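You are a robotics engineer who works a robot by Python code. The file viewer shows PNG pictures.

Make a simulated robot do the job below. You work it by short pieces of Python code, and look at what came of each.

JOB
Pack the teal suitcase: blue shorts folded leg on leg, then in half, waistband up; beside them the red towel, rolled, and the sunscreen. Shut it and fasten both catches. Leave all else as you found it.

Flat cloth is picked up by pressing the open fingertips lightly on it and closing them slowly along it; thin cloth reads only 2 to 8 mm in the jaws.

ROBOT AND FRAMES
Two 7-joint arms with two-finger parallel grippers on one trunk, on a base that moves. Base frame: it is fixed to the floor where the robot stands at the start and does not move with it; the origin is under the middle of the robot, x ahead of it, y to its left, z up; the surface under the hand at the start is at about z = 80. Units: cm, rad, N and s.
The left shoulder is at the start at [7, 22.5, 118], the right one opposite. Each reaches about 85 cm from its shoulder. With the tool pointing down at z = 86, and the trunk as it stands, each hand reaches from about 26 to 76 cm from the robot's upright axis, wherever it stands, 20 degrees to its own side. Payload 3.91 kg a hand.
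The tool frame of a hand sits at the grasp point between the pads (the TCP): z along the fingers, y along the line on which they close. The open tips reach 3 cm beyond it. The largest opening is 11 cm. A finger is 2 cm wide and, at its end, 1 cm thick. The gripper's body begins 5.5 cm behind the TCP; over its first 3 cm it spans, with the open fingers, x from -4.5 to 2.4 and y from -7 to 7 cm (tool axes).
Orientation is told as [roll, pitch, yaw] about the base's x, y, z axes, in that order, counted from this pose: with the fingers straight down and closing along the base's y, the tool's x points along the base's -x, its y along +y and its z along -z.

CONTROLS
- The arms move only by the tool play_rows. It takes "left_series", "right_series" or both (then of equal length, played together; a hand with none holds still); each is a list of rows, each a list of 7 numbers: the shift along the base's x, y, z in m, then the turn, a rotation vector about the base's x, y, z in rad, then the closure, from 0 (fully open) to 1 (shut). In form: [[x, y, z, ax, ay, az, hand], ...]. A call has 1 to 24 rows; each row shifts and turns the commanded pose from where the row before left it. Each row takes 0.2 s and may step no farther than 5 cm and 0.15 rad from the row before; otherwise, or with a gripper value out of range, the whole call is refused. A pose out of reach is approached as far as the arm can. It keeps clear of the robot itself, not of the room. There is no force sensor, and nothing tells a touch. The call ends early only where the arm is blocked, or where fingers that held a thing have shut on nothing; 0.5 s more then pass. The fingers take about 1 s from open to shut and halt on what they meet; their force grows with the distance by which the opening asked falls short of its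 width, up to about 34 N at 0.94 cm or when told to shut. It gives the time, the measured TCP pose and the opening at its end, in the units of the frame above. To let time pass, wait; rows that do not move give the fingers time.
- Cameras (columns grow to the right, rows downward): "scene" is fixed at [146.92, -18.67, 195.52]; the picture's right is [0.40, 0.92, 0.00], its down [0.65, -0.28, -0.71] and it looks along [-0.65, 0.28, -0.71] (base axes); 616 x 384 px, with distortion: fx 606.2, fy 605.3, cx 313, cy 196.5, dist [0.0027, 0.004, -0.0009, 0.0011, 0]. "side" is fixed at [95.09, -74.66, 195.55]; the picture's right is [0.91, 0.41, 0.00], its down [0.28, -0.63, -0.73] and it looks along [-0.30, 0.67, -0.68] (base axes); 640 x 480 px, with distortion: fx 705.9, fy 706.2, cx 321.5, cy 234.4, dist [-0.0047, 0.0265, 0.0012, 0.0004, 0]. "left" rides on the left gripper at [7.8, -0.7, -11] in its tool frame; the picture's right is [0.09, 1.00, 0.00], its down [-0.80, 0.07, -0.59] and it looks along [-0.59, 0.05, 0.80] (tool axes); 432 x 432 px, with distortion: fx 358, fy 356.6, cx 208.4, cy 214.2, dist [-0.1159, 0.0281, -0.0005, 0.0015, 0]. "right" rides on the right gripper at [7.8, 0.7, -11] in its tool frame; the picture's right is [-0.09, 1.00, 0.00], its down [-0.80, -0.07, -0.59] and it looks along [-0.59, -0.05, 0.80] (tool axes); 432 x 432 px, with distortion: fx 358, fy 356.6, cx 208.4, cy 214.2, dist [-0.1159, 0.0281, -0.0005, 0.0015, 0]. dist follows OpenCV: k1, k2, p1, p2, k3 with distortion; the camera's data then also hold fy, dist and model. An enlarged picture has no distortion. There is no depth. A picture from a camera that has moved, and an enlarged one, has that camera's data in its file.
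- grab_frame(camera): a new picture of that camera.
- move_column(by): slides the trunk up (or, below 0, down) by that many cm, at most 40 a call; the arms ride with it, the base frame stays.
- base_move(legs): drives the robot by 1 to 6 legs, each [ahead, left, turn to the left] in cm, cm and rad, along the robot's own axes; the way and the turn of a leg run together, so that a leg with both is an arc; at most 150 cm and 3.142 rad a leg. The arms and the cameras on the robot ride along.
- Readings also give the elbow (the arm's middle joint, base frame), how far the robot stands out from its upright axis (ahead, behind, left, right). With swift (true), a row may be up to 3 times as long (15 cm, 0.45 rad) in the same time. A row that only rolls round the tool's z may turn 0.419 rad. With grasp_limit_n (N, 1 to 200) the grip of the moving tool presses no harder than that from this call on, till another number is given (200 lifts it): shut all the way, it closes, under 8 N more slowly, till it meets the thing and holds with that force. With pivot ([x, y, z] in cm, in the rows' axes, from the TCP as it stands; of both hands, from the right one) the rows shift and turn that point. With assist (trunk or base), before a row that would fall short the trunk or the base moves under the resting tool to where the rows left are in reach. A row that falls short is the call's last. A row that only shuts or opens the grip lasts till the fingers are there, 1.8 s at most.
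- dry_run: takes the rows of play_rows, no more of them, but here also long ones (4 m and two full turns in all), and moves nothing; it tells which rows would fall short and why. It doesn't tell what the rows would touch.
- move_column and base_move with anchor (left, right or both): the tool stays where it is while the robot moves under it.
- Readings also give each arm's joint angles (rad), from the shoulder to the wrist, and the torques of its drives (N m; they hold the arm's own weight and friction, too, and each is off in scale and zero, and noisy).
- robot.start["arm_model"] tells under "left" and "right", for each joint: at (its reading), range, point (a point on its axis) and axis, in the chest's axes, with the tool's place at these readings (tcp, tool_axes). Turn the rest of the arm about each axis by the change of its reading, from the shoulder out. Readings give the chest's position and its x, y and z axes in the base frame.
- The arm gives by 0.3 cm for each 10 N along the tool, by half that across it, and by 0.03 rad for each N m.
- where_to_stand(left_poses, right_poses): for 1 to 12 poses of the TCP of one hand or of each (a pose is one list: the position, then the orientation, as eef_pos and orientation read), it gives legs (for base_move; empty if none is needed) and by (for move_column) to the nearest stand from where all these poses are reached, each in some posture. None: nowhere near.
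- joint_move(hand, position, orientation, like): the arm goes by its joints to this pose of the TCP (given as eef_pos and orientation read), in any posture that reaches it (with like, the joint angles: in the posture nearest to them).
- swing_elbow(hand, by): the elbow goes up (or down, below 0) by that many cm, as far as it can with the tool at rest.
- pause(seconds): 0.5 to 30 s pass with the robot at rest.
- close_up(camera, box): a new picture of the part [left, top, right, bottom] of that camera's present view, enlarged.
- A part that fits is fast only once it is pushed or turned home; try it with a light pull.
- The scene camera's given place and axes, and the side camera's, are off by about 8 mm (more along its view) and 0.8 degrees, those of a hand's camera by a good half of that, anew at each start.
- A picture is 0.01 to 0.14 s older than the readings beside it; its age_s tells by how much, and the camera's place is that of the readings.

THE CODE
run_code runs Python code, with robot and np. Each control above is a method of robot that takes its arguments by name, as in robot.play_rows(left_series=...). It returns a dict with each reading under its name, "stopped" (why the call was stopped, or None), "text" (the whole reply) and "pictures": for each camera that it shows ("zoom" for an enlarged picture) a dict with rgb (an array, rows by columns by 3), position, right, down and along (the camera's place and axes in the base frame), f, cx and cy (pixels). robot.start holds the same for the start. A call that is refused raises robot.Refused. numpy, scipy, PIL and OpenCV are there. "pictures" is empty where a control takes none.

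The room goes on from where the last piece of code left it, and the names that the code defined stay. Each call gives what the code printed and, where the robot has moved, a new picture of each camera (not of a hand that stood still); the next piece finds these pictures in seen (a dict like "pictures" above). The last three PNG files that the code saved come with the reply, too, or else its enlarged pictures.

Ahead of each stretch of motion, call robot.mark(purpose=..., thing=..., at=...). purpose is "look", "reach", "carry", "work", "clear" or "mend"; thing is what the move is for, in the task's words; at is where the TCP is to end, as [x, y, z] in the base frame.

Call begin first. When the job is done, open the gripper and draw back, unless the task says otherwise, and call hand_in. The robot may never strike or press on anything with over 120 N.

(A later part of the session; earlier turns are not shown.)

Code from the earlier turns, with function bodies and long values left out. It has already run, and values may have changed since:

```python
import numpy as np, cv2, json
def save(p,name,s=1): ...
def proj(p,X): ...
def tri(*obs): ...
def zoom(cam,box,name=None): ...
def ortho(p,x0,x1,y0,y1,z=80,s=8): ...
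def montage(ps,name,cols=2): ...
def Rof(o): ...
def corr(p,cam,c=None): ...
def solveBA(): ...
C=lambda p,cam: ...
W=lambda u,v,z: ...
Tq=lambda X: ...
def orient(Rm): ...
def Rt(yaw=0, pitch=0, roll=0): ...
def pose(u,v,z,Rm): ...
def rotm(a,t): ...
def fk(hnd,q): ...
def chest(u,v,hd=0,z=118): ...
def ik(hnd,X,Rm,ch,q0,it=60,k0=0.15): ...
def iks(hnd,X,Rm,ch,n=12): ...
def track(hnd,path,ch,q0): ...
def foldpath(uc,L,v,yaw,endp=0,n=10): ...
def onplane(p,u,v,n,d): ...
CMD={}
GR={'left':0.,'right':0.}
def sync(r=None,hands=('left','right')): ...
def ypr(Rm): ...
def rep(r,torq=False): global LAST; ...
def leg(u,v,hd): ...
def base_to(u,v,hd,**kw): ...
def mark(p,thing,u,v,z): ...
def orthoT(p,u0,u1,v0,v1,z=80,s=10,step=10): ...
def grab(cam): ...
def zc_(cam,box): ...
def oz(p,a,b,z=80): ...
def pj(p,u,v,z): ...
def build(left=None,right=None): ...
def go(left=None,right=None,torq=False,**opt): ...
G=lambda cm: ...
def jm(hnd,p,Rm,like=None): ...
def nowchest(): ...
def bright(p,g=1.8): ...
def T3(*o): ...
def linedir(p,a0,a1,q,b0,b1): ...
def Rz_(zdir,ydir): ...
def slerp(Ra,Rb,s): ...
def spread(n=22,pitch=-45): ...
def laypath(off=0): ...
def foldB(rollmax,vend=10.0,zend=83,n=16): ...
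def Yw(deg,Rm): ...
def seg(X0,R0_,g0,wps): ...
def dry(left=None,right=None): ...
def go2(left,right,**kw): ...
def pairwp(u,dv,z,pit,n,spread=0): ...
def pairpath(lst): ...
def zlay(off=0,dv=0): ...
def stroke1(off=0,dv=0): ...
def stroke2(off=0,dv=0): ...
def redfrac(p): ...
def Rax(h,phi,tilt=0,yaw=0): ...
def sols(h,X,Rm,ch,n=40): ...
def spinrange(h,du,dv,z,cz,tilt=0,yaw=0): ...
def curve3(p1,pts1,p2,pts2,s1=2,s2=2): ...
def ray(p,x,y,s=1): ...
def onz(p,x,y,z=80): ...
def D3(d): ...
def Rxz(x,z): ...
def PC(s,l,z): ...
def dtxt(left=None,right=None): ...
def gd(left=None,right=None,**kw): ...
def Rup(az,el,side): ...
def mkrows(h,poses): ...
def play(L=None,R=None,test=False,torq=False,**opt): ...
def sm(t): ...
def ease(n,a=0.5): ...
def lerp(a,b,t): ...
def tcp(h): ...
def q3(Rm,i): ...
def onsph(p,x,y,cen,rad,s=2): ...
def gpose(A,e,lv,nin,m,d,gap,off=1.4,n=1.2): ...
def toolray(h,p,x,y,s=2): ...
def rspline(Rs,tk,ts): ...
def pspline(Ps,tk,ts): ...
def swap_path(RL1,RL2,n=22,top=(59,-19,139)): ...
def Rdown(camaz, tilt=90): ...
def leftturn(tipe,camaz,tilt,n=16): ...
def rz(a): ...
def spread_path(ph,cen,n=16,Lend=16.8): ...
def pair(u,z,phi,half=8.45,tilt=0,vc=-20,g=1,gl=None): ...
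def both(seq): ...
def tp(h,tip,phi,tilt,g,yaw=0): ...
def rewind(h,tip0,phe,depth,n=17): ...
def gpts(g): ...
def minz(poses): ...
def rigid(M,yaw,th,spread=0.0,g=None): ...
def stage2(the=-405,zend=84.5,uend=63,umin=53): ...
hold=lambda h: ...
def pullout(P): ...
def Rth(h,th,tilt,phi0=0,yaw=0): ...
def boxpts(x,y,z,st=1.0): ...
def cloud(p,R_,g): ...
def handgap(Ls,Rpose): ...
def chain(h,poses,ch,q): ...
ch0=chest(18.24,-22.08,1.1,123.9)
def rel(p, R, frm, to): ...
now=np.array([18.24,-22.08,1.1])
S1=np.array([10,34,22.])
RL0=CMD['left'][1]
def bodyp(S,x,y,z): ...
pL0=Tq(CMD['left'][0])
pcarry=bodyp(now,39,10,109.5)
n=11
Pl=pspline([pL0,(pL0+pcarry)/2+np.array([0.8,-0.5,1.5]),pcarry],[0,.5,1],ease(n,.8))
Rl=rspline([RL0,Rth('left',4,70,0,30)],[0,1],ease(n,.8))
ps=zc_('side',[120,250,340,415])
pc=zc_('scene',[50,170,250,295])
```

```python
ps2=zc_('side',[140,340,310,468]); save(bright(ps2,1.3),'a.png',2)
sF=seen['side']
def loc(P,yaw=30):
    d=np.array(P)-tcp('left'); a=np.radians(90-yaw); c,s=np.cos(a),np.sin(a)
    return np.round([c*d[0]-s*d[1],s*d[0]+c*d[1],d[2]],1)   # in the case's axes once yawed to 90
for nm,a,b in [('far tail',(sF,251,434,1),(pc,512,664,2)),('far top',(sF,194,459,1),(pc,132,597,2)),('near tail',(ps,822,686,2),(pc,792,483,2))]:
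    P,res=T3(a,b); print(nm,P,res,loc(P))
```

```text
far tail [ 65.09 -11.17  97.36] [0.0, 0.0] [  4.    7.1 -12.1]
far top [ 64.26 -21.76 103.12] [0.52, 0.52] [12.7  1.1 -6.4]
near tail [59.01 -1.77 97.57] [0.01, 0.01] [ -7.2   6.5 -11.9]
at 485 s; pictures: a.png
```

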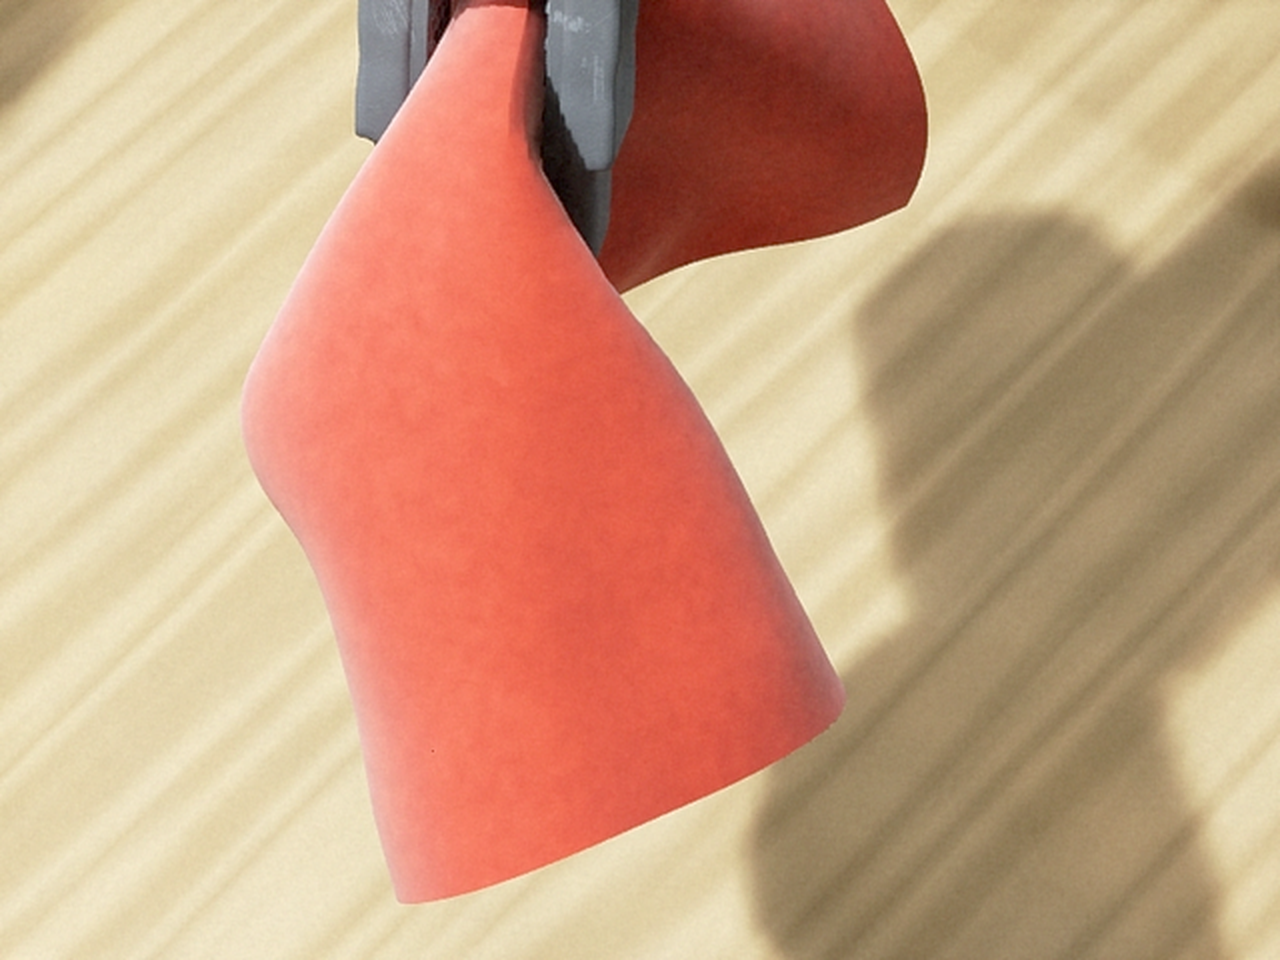

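```python
def arc(frm,to,n=21):
    th=np.radians(to[2]-frm[2]); d=to[:2]-frm[:2]
    out=[]
    for t in np.linspace(0,1,n):
        a=th*t; k=(np.sin(a/2)/np.sin(th/2)) if abs(th)>1e-6 else t; b=a/2-th/2
        out.append(np.r_[frm[:2]+k*np.array([np.cos(b)*d[0]-np.sin(b)*d[1],np.sin(b)*d[0]+np.cos(b)*d[1]]),frm[2]+np.degrees(a)])
    return out
def mv(P,frm,to):
    a=np.radians(to[2]-frm[2]);c,s=np.cos(a),np.sin(a);d=P[:,:2]-frm[:2]
    return np.c_[to[0]+c*d[:,0]-s*d[:,1],to[1]+s*d[:,0]+c*d[:,1],P[:,2]]
def lidgap(P):
    # distance to the open lid (slab)
    a=np.array([4.4,33.3]);a/=np.linalg.norm(a);nn=np.array([a[1],-a[0]])
    d=P[:,[0,2]]-np.array([65.6,91]); s=d@a; t=d@nn
    e=np.c_[np.maximum(np.maximum(-s,s-35.5),0),np.maximum(np.maximum(-t,t-3.5),0),np.maximum(np.maximum(26.3-P[:,1],P[:,1]-76.3),0)]
    return np.linalg.norm(e,axis=1).min()
PL=np.vstack([cloud(tcp('left'),CMD['left'][1],GR['left']),[[65.1,-11.2,97.4],[66,-18,100],[64.3,-21.8,103.1],[59,-1.8,97.6]]])
PR=cloud(tcp('right'),CMD['right'][1],GR['right'])
col=np.array([[18.24+2,-22.08-10,80],[18.24+2,-22.08+10,80]])
for S in arc(now,S1,11):
    print(np.round(S,1),'L %.1f R %.1f col u %.1f'%(lidgap(mv(PL,now,S)),lidgap(mv(PR,now,S)),mv(col,now,S)[:,0].max()))
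# column front-left edge from the two fixed cameras
pA=zc_('scene',[40,120,200,220]); pB=zc_('side',[0,300,200,450])
for z in (70,80,90): print(z,oz(pA,725/2,195/2,z),oz(pA,835/2,580/2,z),oz(pB,287/2,235/2,z),oz(pB,418/2,540/2,z))
```

```text
[ 18.2 -22.1   1.1] L 29.1 R 67.9 col u 20.2
[ 18.3 -16.4   3.2] L 22.4 R 60.8 col u 20.7
[ 18.2 -10.7   5.3] L 16.5 R 53.6 col u 21.0
[17.9 -5.   7.4] L 12.2 R 46.6 col u 21.0
[17.4  0.7  9.5] L 9.1 R 39.6 col u 20.8
[16.7  6.3 11.5] L 5.7 R 32.7 col u 20.5
[15.8 12.  13.6] L 5.3 R 26.0 col u 19.9
[14.6 17.5 15.7] L 6.9 R 19.6 col u 19.1
[13.3 23.1 17.8] L 8.9 R 12.5 col u 18.1
[11.7 28.6 19.9] L 11.1 R 5.6 col u 16.9
[10. 34. 22.] L 13.5 R 3.2 col u 15.4
70 [-13.3  -19.63  70.  ] [ 11.45 -14.58  70.  ] [ 0.44 -9.86 70.  ] [ 14.34 -15.34  70.  ]
80 [ -0.55 -17.    80.  ] [ 22.23 -12.35  80.  ] [  9.09 -13.25  80.  ] [ 21.89 -18.28  80.  ]
90 [ 12.2  -14.37  90.  ] [ 33.02 -10.12  90.  ] [ 17.75 -16.63  90.  ] [ 29.44 -21.23  90.  ]
at 485 s; pictures: 620_zoom.png, 621_zoom.png
```

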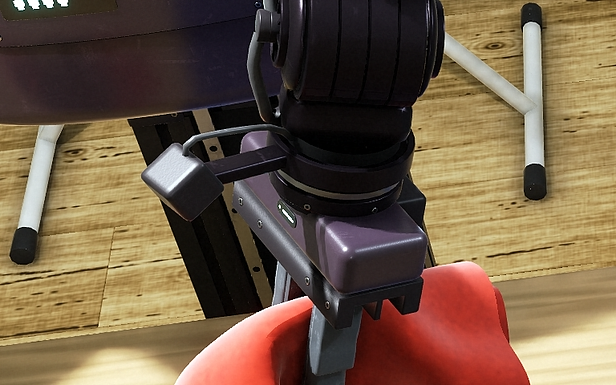

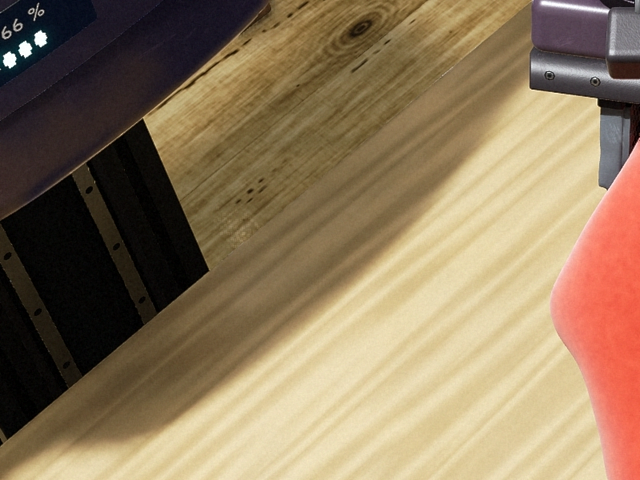

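```python
sc=seen['scene']
print([np.round(oz(sc,x,y,0),0) for x,y in [(47,187),(178,170),(277,178)]])
S1=np.array([9.2,32,22.])
print(min(lidgap(mv(PL,now,S)) for S in arc(now,S1)),min(lidgap(mv(PR,now,S)) for S in arc(now,S1)))
assert oz(sc,178,170,0)[0]<-35 and oz(sc,47,187,0)[0]<-35
pe=mv(tcp('left')[None],now,S1)[0]; print(pe)
mark('carry','red towel',*pe)
r=base_to(*S1)
```

```text
[array([-74., -70.,   0.]), array([-75., -10.,   0.]), array([-60.,  36.,   0.])]
5.932387036298677 3.9516957300007927
[ 41.53  55.93 109.51]
L uvz [ 40.8   55.21 109.54] ypr [140.9 -13.3 -15.4] gap 2.2 err [0. 0. 0.] q [ 2.08  0.94 -1.73  2.26 -1.2   0.35 -1.19] elb [ 13.  82. 133.]
R uvz [56.57 24.25 99.94] ypr [-96.   -5.1  39.9] gap 7.47 err [0. 0. 0.] q [ 1.87  1.64 -1.98  2.25 -0.85  0.2  -1.96] elb [ 36. -15. 123.]
t 488.0 base [ 8.84 30.91] 23.4 chest z 123.63
at 488 s; pictures: scene, right, left, side
```

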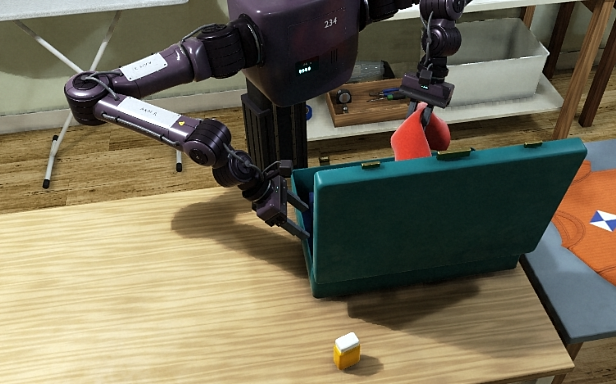

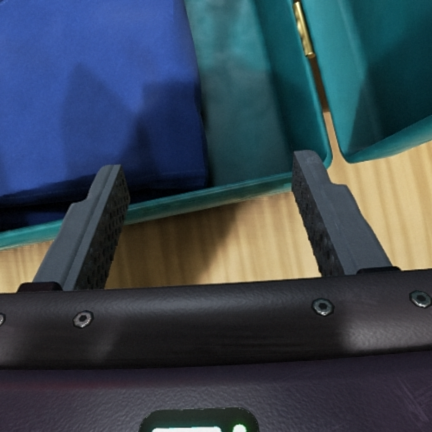

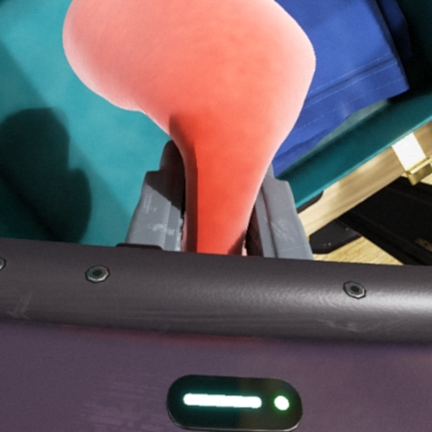

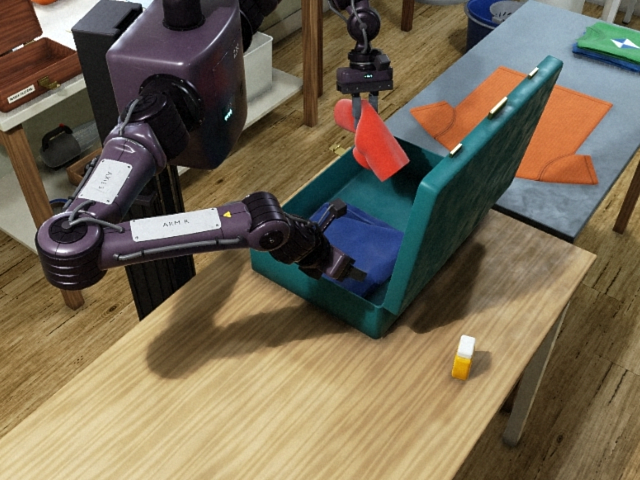

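```python
pL0=Tq(CMD['left'][0]); RL0=CMD['left'][1]
pA_=np.array([49.5,56,96.5]); RA_=Rth('left',4,70,0,90)
n=11
Pl=pspline([pL0,(46.5,55.6,106),pA_],[0,.5,1],ease(n,.8)); Rl=rspline([RL0,Rth('left',4,70,0,80),RA_],[0,.55,1],ease(n,.8))
rows=[(Pl[i],Rl[i],GR['left']) for i in range(n)]
land=[((48.6,60.5,92),Rth('left',0,70,0,90)),((47,65,88),Rth('left',-5,70,0,90)),((46,68,84.7),Rth('left',-8,70,0,90))]
play(rows+[((49,58,94),RA_,GR['left'])]+[(p,R,GR['left']) for p,R in [((48.6,60.5,92),Rth('left',0,70,0,90)),((47.8,63,90),Rth('left',-3,70,0,90)),((47,65,88),Rth('left',-5,70,0,90)),((46,68,84.7),Rth('left',-8,70,0,90))]],None,test=True)
mark('carry','red towel',46,68,84.7)
r=play(rows,None)
ps=zc_('side',[290,90,470,225]); save(bright(ps,1.5),'a.png',2)
```

```text
left 16 rows; max step 4.6 cm 0.109 rad
every row is in reach
left 11 rows; max step 2.3 cm 0.109 rad
L uvz [49.36 56.14 96.43] ypr [180.  -20.3  -4.1] gap 1.83 err [-0.14  0.14 -0.07] q [ 1.78  0.67 -1.89  2.01 -1.05 -0.17 -0.65] elb [ 22.  79. 128.]
R uvz [56.5  24.41 99.98] ypr [-95.9  -5.1  39.9] gap 7.47 err [-0.08  0.17  0.04] q [ 1.87  1.64 -1.98  2.25 -0.85  0.2  -1.96] elb [ 36. -15. 123.]
t 493.2 base [ 8.82 30.95] 23.4 chest z 123.68
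at 493 s; pictures: scene, left, side, a.png
```

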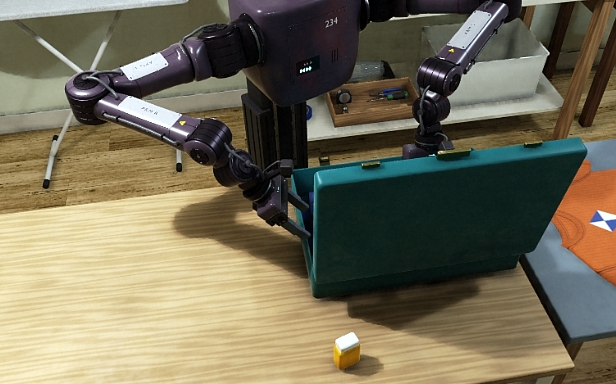

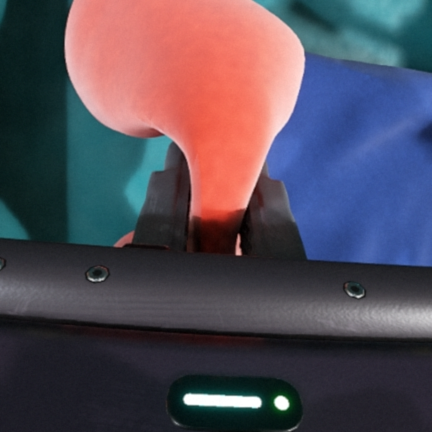

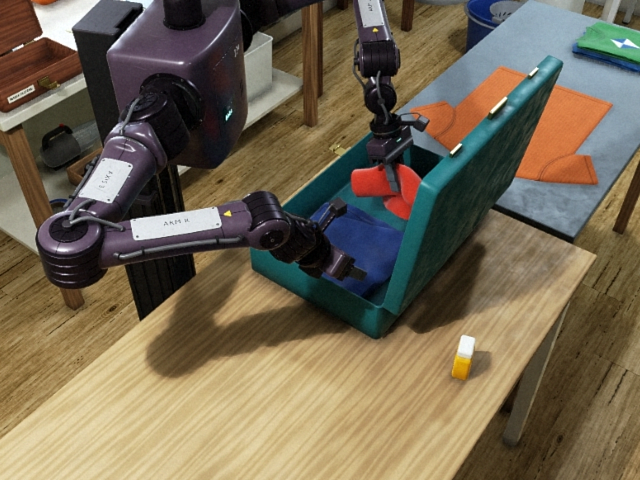

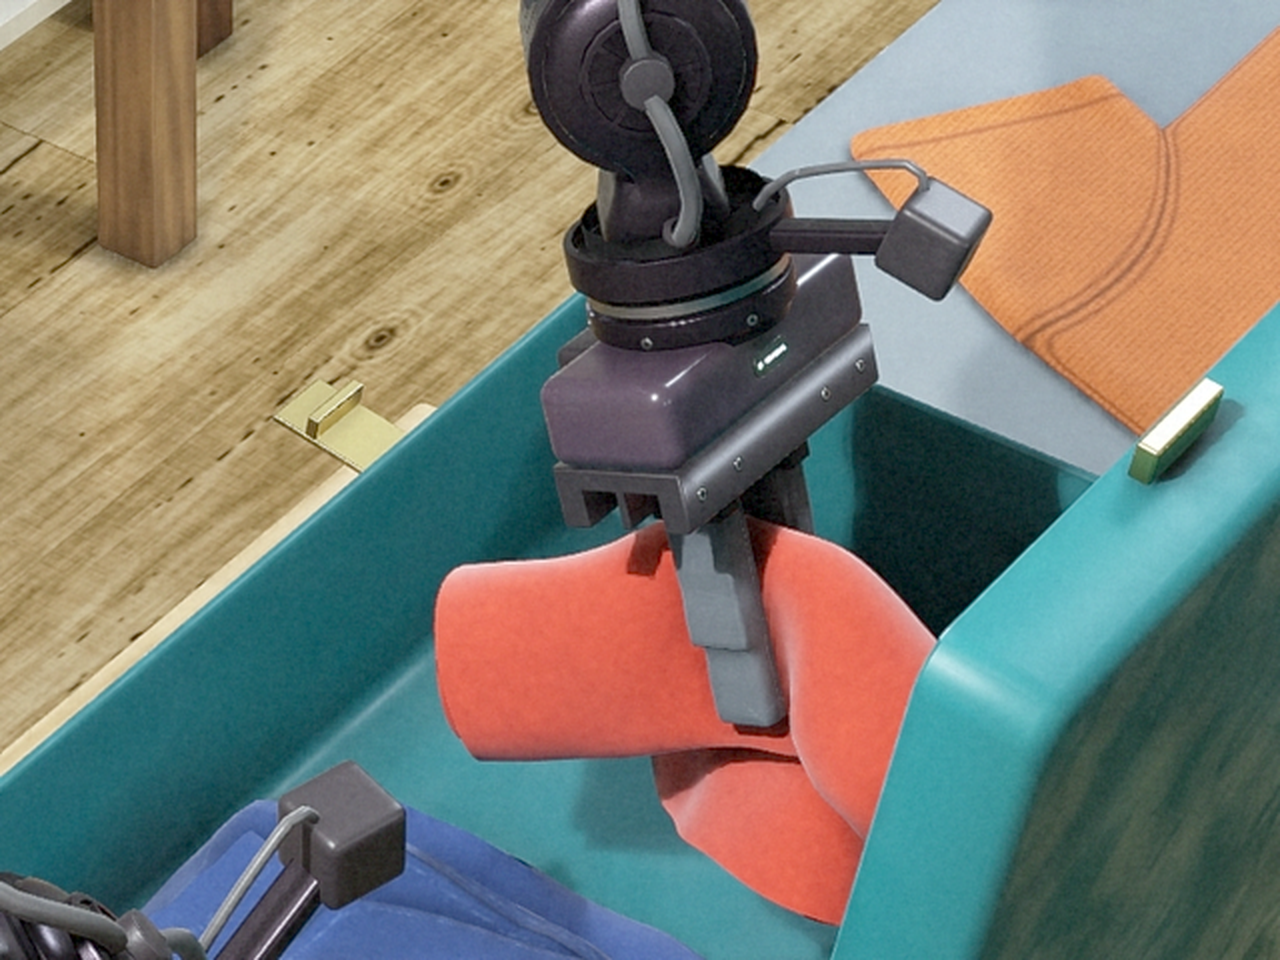

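```python
for nm,(x,y) in [('corner',(680,832)),('edge',(655,785)),('low',(838,922)),('near end top',(455,568)),('near end bot',(478,760)),('shorts corner',(262,802)),('shorts edge',(530,865)),('shorts edge2',(695,958))]:
    print(nm,[np.round(oz(ps,x/2,y/2,z),1) for z in (81,83,85,93,98)])
p=zc_('side',[360,165,430,225]); save(bright(p,1.6),'a.png',2)
pl=grab('left'); save(bright(pl,1.2),'b.png',2)
```

```text
corner [array([44.3, 61.5, 81. ]), array([45.4, 59.6, 83. ]), array([46.6, 57.6, 85. ]), array([51.1, 49.6, 93. ]), array([53.9, 44.6, 98. ])]
edge [array([42.3, 63.1, 81. ]), array([43.4, 61.1, 83. ]), array([44.6, 59.1, 85. ]), array([49.3, 51. , 93. ]), array([52.2, 46. , 98. ])]
low [array([51.1, 60.8, 81. ]), array([52.1, 58.9, 83. ]), array([53.1, 56.9, 85. ]), array([57.2, 49. , 93. ]), array([59.7, 44. , 98. ])]
near end top [array([29.8, 69. , 81. ]), array([31.1, 66.9, 83. ]), array([32.5, 64.7, 85. ]), array([38.1, 56.3, 93. ]), array([41.5, 51. , 98. ])]
near end bot [array([36.5, 60.6, 81. ]), array([37.8, 58.6, 83. ]), array([39.1, 56.6, 85. ]), array([44.1, 48.7, 93. ]), array([47.3, 43.8, 98. ])]
shorts corner [array([31.8, 54.2, 81. ]), array([33.1, 52.4, 83. ]), array([34.5, 50.5, 85. ]), array([39.9, 43.1, 93. ]), array([43.3, 38.4, 98. ])]
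shorts edge [array([41.1, 57. , 81. ]), array([42.3, 55.1, 83. ]), array([43.5, 53.2, 85. ]), array([48.2, 45.6, 93. ]), array([51.2, 40.8, 98. ])]
shorts edge2 [array([48.2, 56.4, 81. ]), array([49.3, 54.5, 83. ]), array([50.3, 52.6, 85. ]), array([54.6, 45. , 93. ]), array([57.2, 40.3, 98. ])]
at 494 s; pictures: a.png, b.png
```

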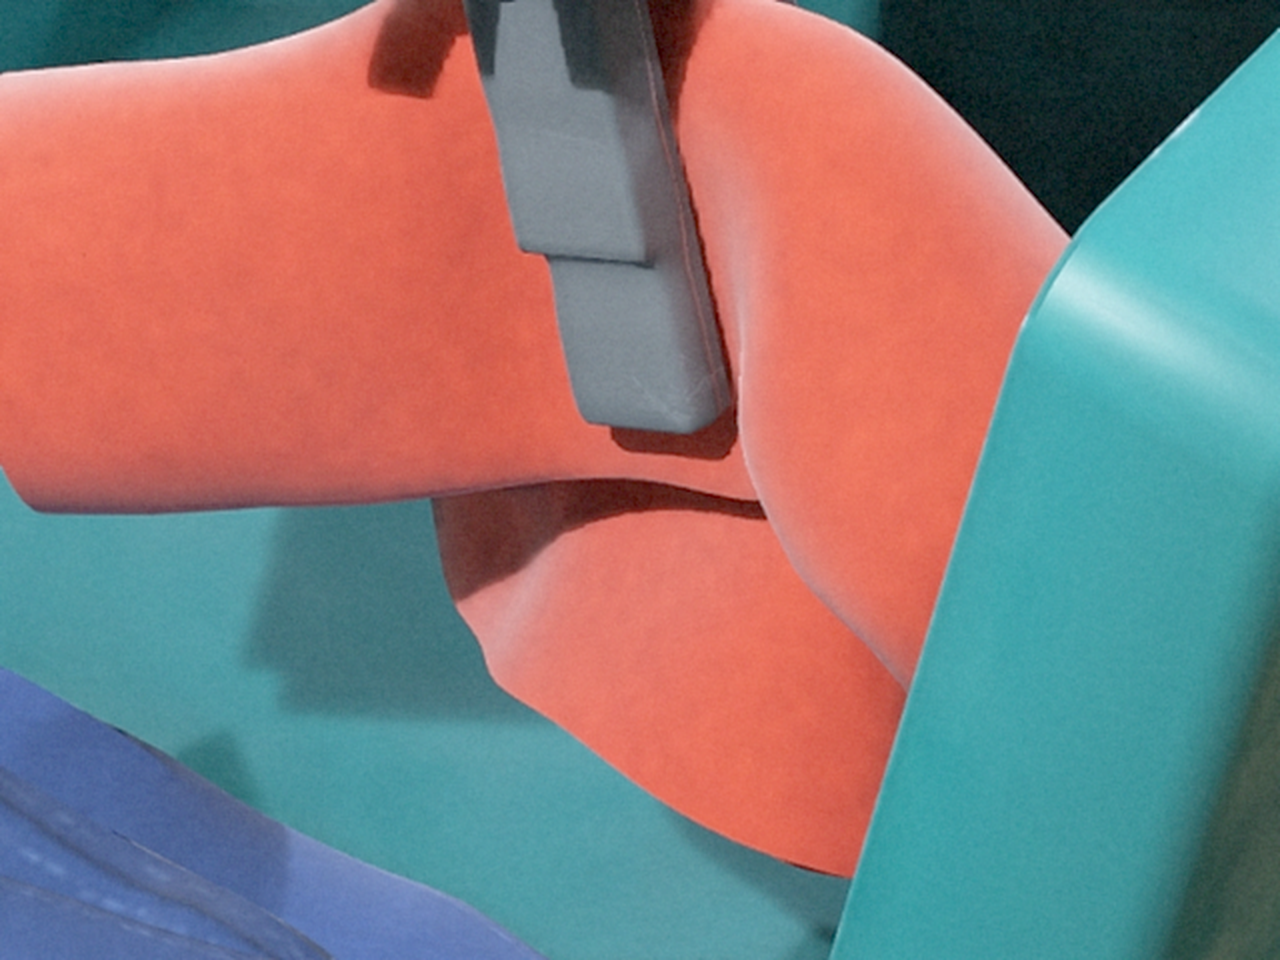

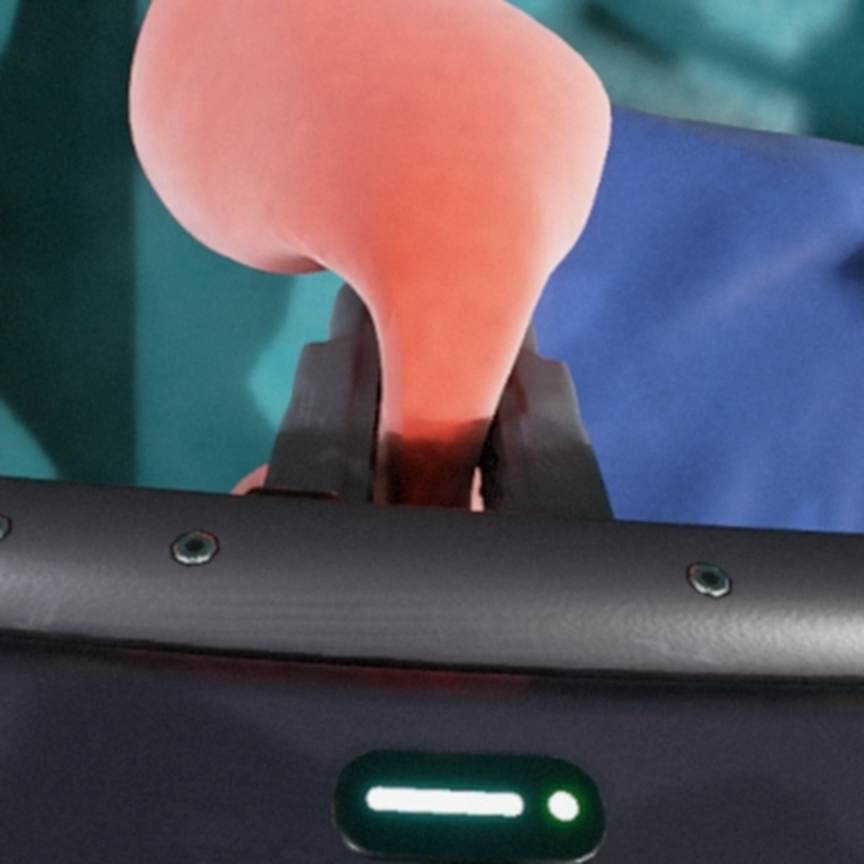

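```python
wp=[Tq(CMD['left'][0]),(50.7,57,93.3),(51,61,91.3),(49.5,65,89.3),(46.5,67.3,87),(43.5,68,84.8)]
d=np.r_[0,np.cumsum(np.linalg.norm(np.diff(np.array(wp,float),axis=0),axis=1))]; tk=d/d[-1]
n=18; ts=ease(n,0.3)
Pl=pspline(wp,tk,ts); ths=np.interp(ts,[0,.3,1],[4,4,-8])
landrows=[(Pl[i],Rth('left',ths[i],70,0,90),G(0.8)) for i in range(n)]
print(np.round(Pl,1))
play(landrows,None,test=True)
r=play(landrows[:10],None)
ps=zc_('side',[320,130,440,220]); save(bright(ps,1.5),'a.png',2)
```

```text
[[49.9 56.1 95.6]
 [50.3 56.3 94.6]
 [50.6 56.7 93.7]
 [50.8 57.3 93. ]
 [50.9 58.2 92.4]
 [51.  59.5 91.9]
 [51.  60.8 91.4]
 [50.9 62.  90.8]
 [50.5 63.2 90.3]
 [49.9 64.3 89.7]
 [49.3 65.2 89.1]
 [48.5 66.1 88.5]
 [47.6 66.7 87.8]
 [46.7 67.2 87.1]
 [45.8 67.5 86.5]
 [45.  67.8 85.9]
 [44.2 67.9 85.3]
 [43.5 68.  84.8]]
left 18 rows; max step 1.4 cm 0.019 rad
every row is in reach
left 10 rows; max step 1.4 cm 0.019 rad
L uvz [49.8  64.51 89.79] ypr [179.8 -20.3   0.4] gap 1.83 err [-0.12  0.17  0.07] q [ 1.7   0.76 -2.04  1.87 -0.91 -0.24 -0.93] elb [ 20.  81. 126.]
R uvz [56.5  24.44 99.98] ypr [-95.9  -5.1  39.9] gap 7.47 err [-0.08  0.2   0.04] q [ 1.87  1.64 -1.98  2.25 -0.85  0.2  -1.96] elb [ 36. -15. 123.]
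t 497.4 base [ 8.83 30.95] 23.4 chest z 123.56
at 498 s; pictures: scene, left, side, a.png
```

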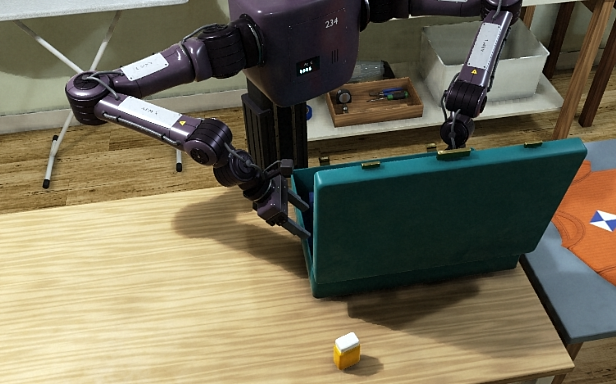

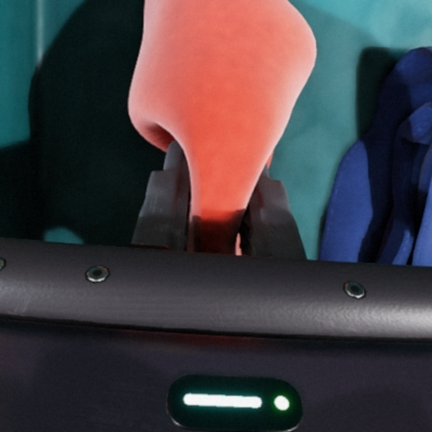

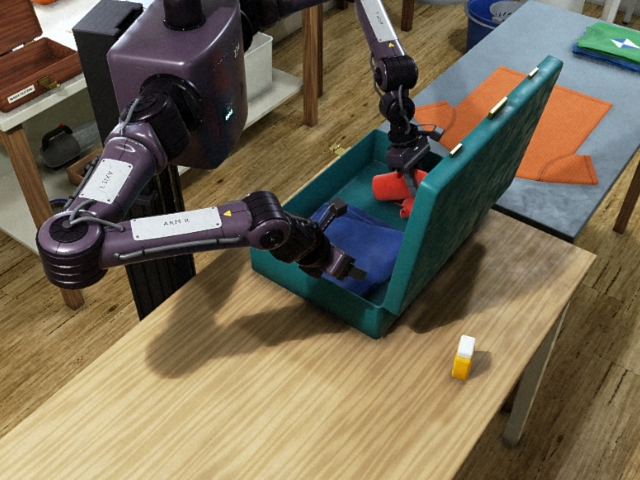

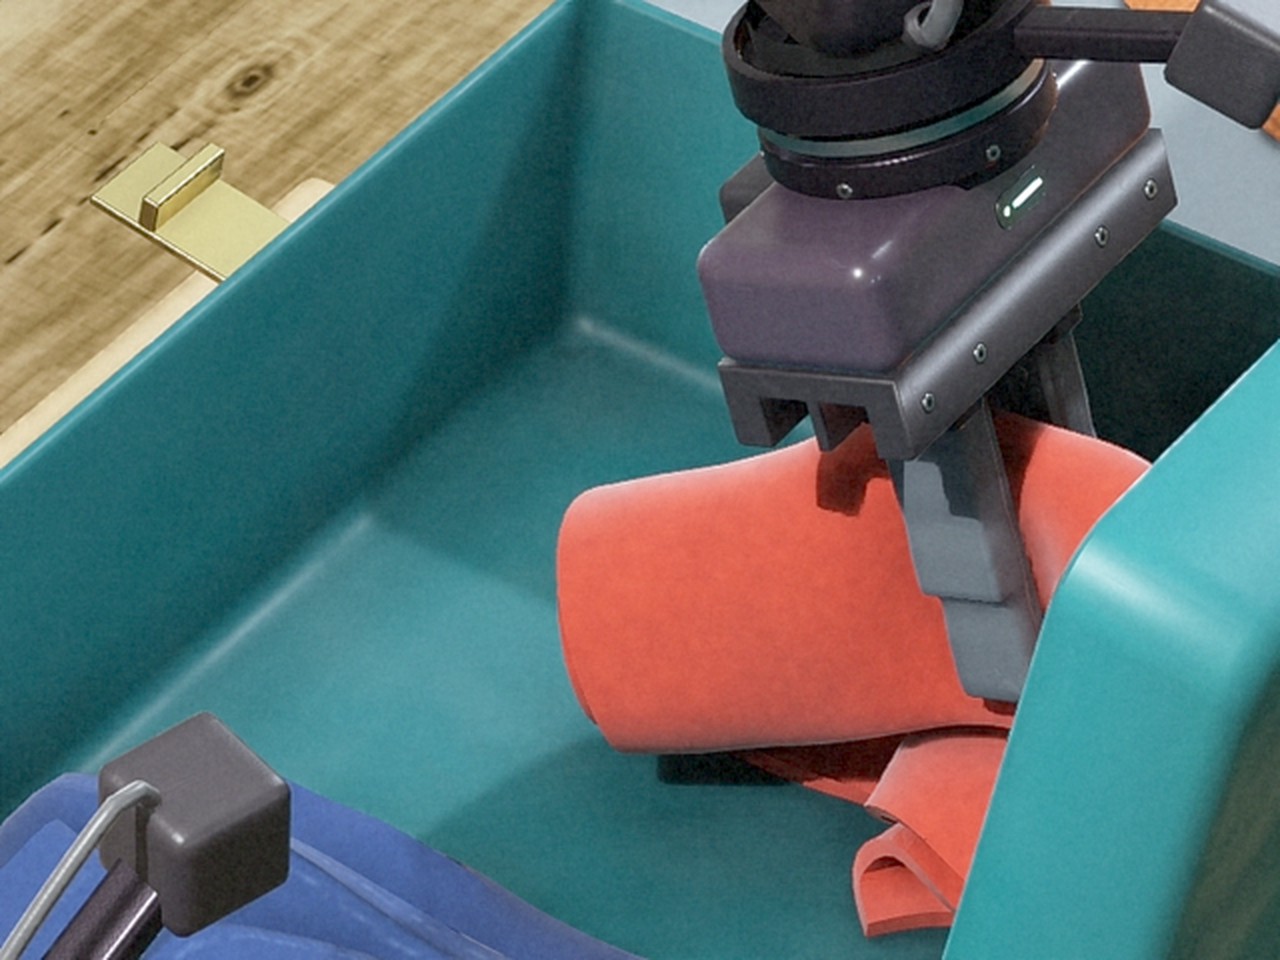

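```python
wp=[Tq(CMD['left'][0]),(47,66.3,88.8),(44.5,67.3,87.3),(43.2,67.8,84.8)]
d=np.r_[0,np.cumsum(np.linalg.norm(np.diff(np.array(wp,float),axis=0),axis=1))]; tk=d/d[-1]
n=10; ts=ease(n,0.4)
Pl=pspline(wp,tk,ts); ths=np.interp(ts,[0,1],[-0.4,-8])
rows=[(Pl[i],Rth('left',ths[i],70,0,90),G(0.8)) for i in range(n)]
P=np.vstack([cloud(*r_) for r_ in rows]); low=P[P[:,2]<91.2]; print('below rim: v max',low[:,1].max(),'u',low[:,0].min(),low[:,0].max())
mark('carry','red towel',*wp[-1])
r=play(rows,None)
ps=zc_('side',[320,130,440,220]); save(bright(ps,1.5),'a.png',2)
save(bright(grab('left'),1.2),'b.png',2)
```

```text
below rim: v max 73.6316928083577 u 36.29222541707901 51.337257800902584
left 10 rows; max step 1.2 cm 0.016 rad
L uvz [43.24 67.85 85.33] ypr [-179.8  -20.7    8. ] gap 1.8 err [0.04 0.05 0.53] q [ 1.66  0.9  -2.17  2.   -0.83 -0.48 -1.03] elb [ 16.  82. 124.]
R uvz [ 56.45  24.38 100.  ] ypr [-95.8  -5.1  40. ] gap 7.47 err [-0.12  0.14  0.06] q [ 1.87  1.64 -1.98  2.25 -0.85  0.2  -1.96] elb [ 36. -15. 123.]
t 500.0 base [ 8.83 30.95] 23.4 chest z 123.62
at 500 s; pictures: scene, left, side, a.png, b.png
```

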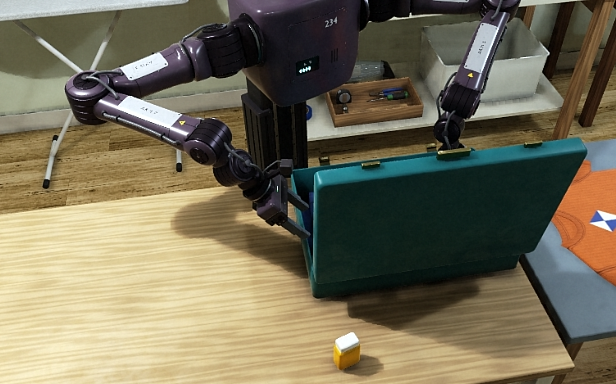

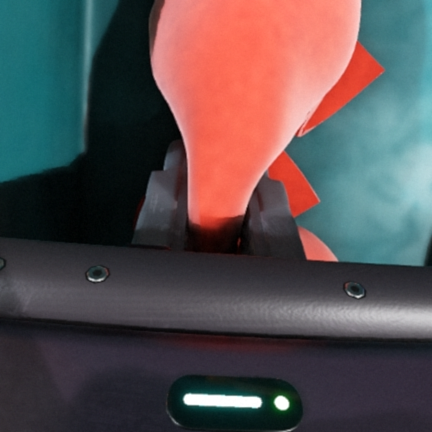

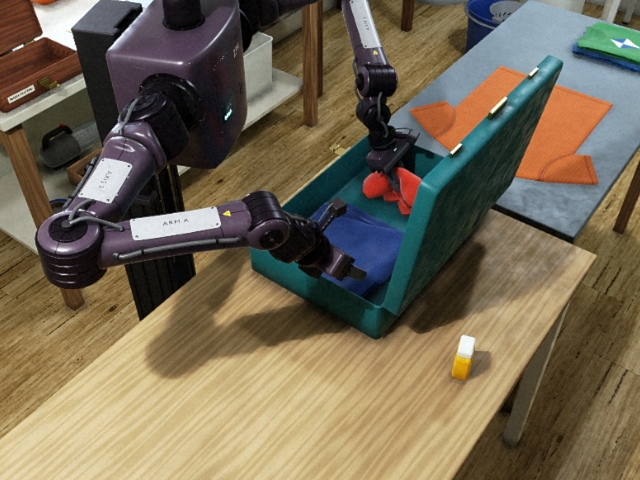

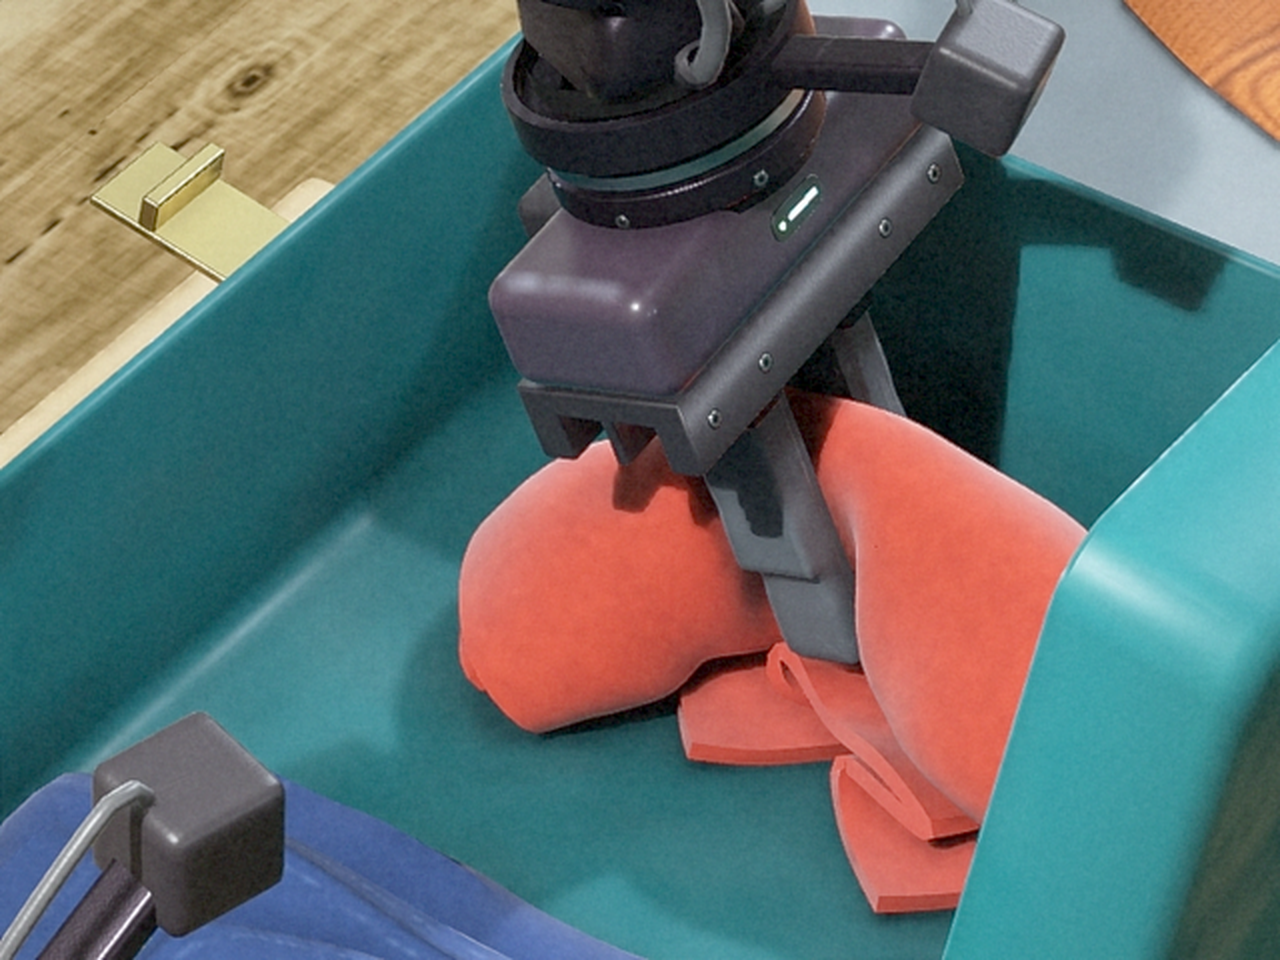

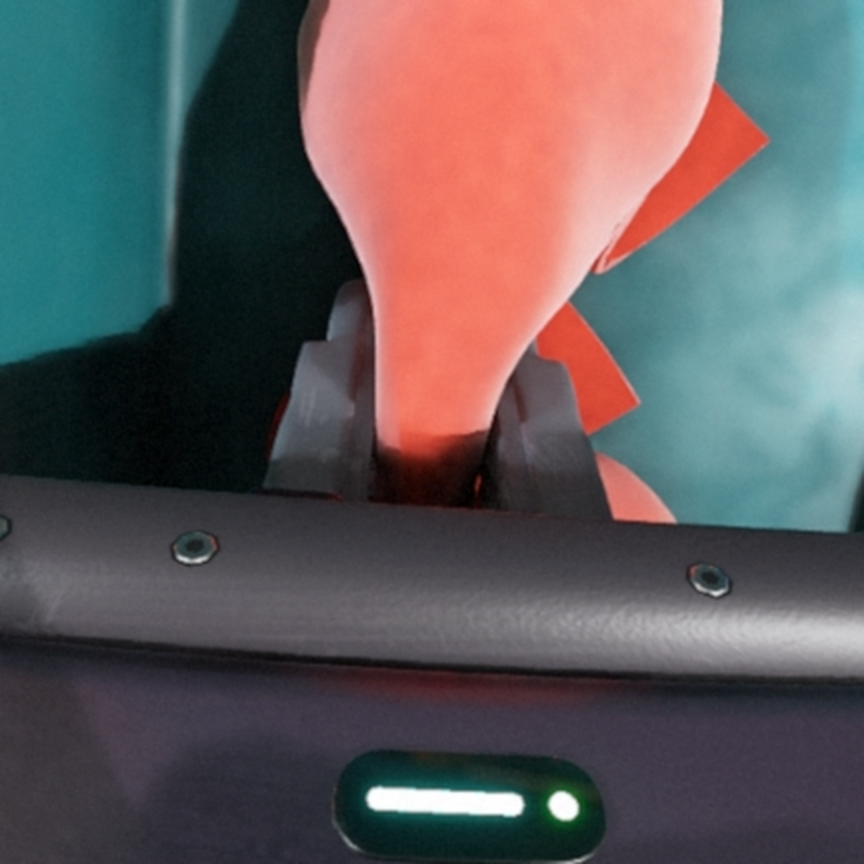

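```python
p0=Tq(CMD['left'][0]); R0=CMD['left'][1]
rows=[((44,67.8,85.6),R0,G(0.8)),((45,67.8,86.0),R0,G(0.8)),((45.3,67.8,86.0),R0,G(3)),((45.3,67.8,86.0),R0,G(5.5)),((45.3,67.8,86.3),R0,G(8)),((45.2,67.8,87.3),R0,G(8.5)),((44.8,67.6,89.3),R0,G(8.5)),((44.3,67.3,92),R0,G(8.5)),((43.8,67,94.5),R0,G(8.5)),((43.5,66.8,96),R0,G(8.5))]
P=np.vstack([cloud(*r_) for r_ in rows]); low=P[P[:,2]<91.2]; print('below rim: v max',low[:,1].max(),'u',low[:,0].min(),low[:,0].max())
mark('clear','red towel',*rows[-1][0])
r=play(rows,None)
ps=zc_('side',[320,130,440,220]); save(bright(ps,1.5),'a.png',2)
save(bright(grab('left'),1.2),'b.png',2)
```

```text
below rim: v max 74.23106162777614 u 37.09222541707901 47.26575305076291
left 10 rows; max step 2.8 cm 0.000 rad
L uvz [43.47 66.9  96.05] ypr [-180.   -20.     7.8] gap 8.53 err [-0.03  0.1   0.05] q [ 1.89  0.94 -2.04  2.15 -1.13 -0.29 -0.84] elb [ 14.  82. 129.]
R uvz [56.52 24.46 99.97] ypr [-95.9  -5.1  39.9] gap 7.47 err [-0.06  0.21  0.03] q [ 1.87  1.64 -1.98  2.25 -0.85  0.2  -1.96] elb [ 36. -15. 123.]
t 507.4 base [ 8.83 30.95] 23.4 chest z 123.6
at 507 s; pictures: scene, left, side, a.png, b.png
```

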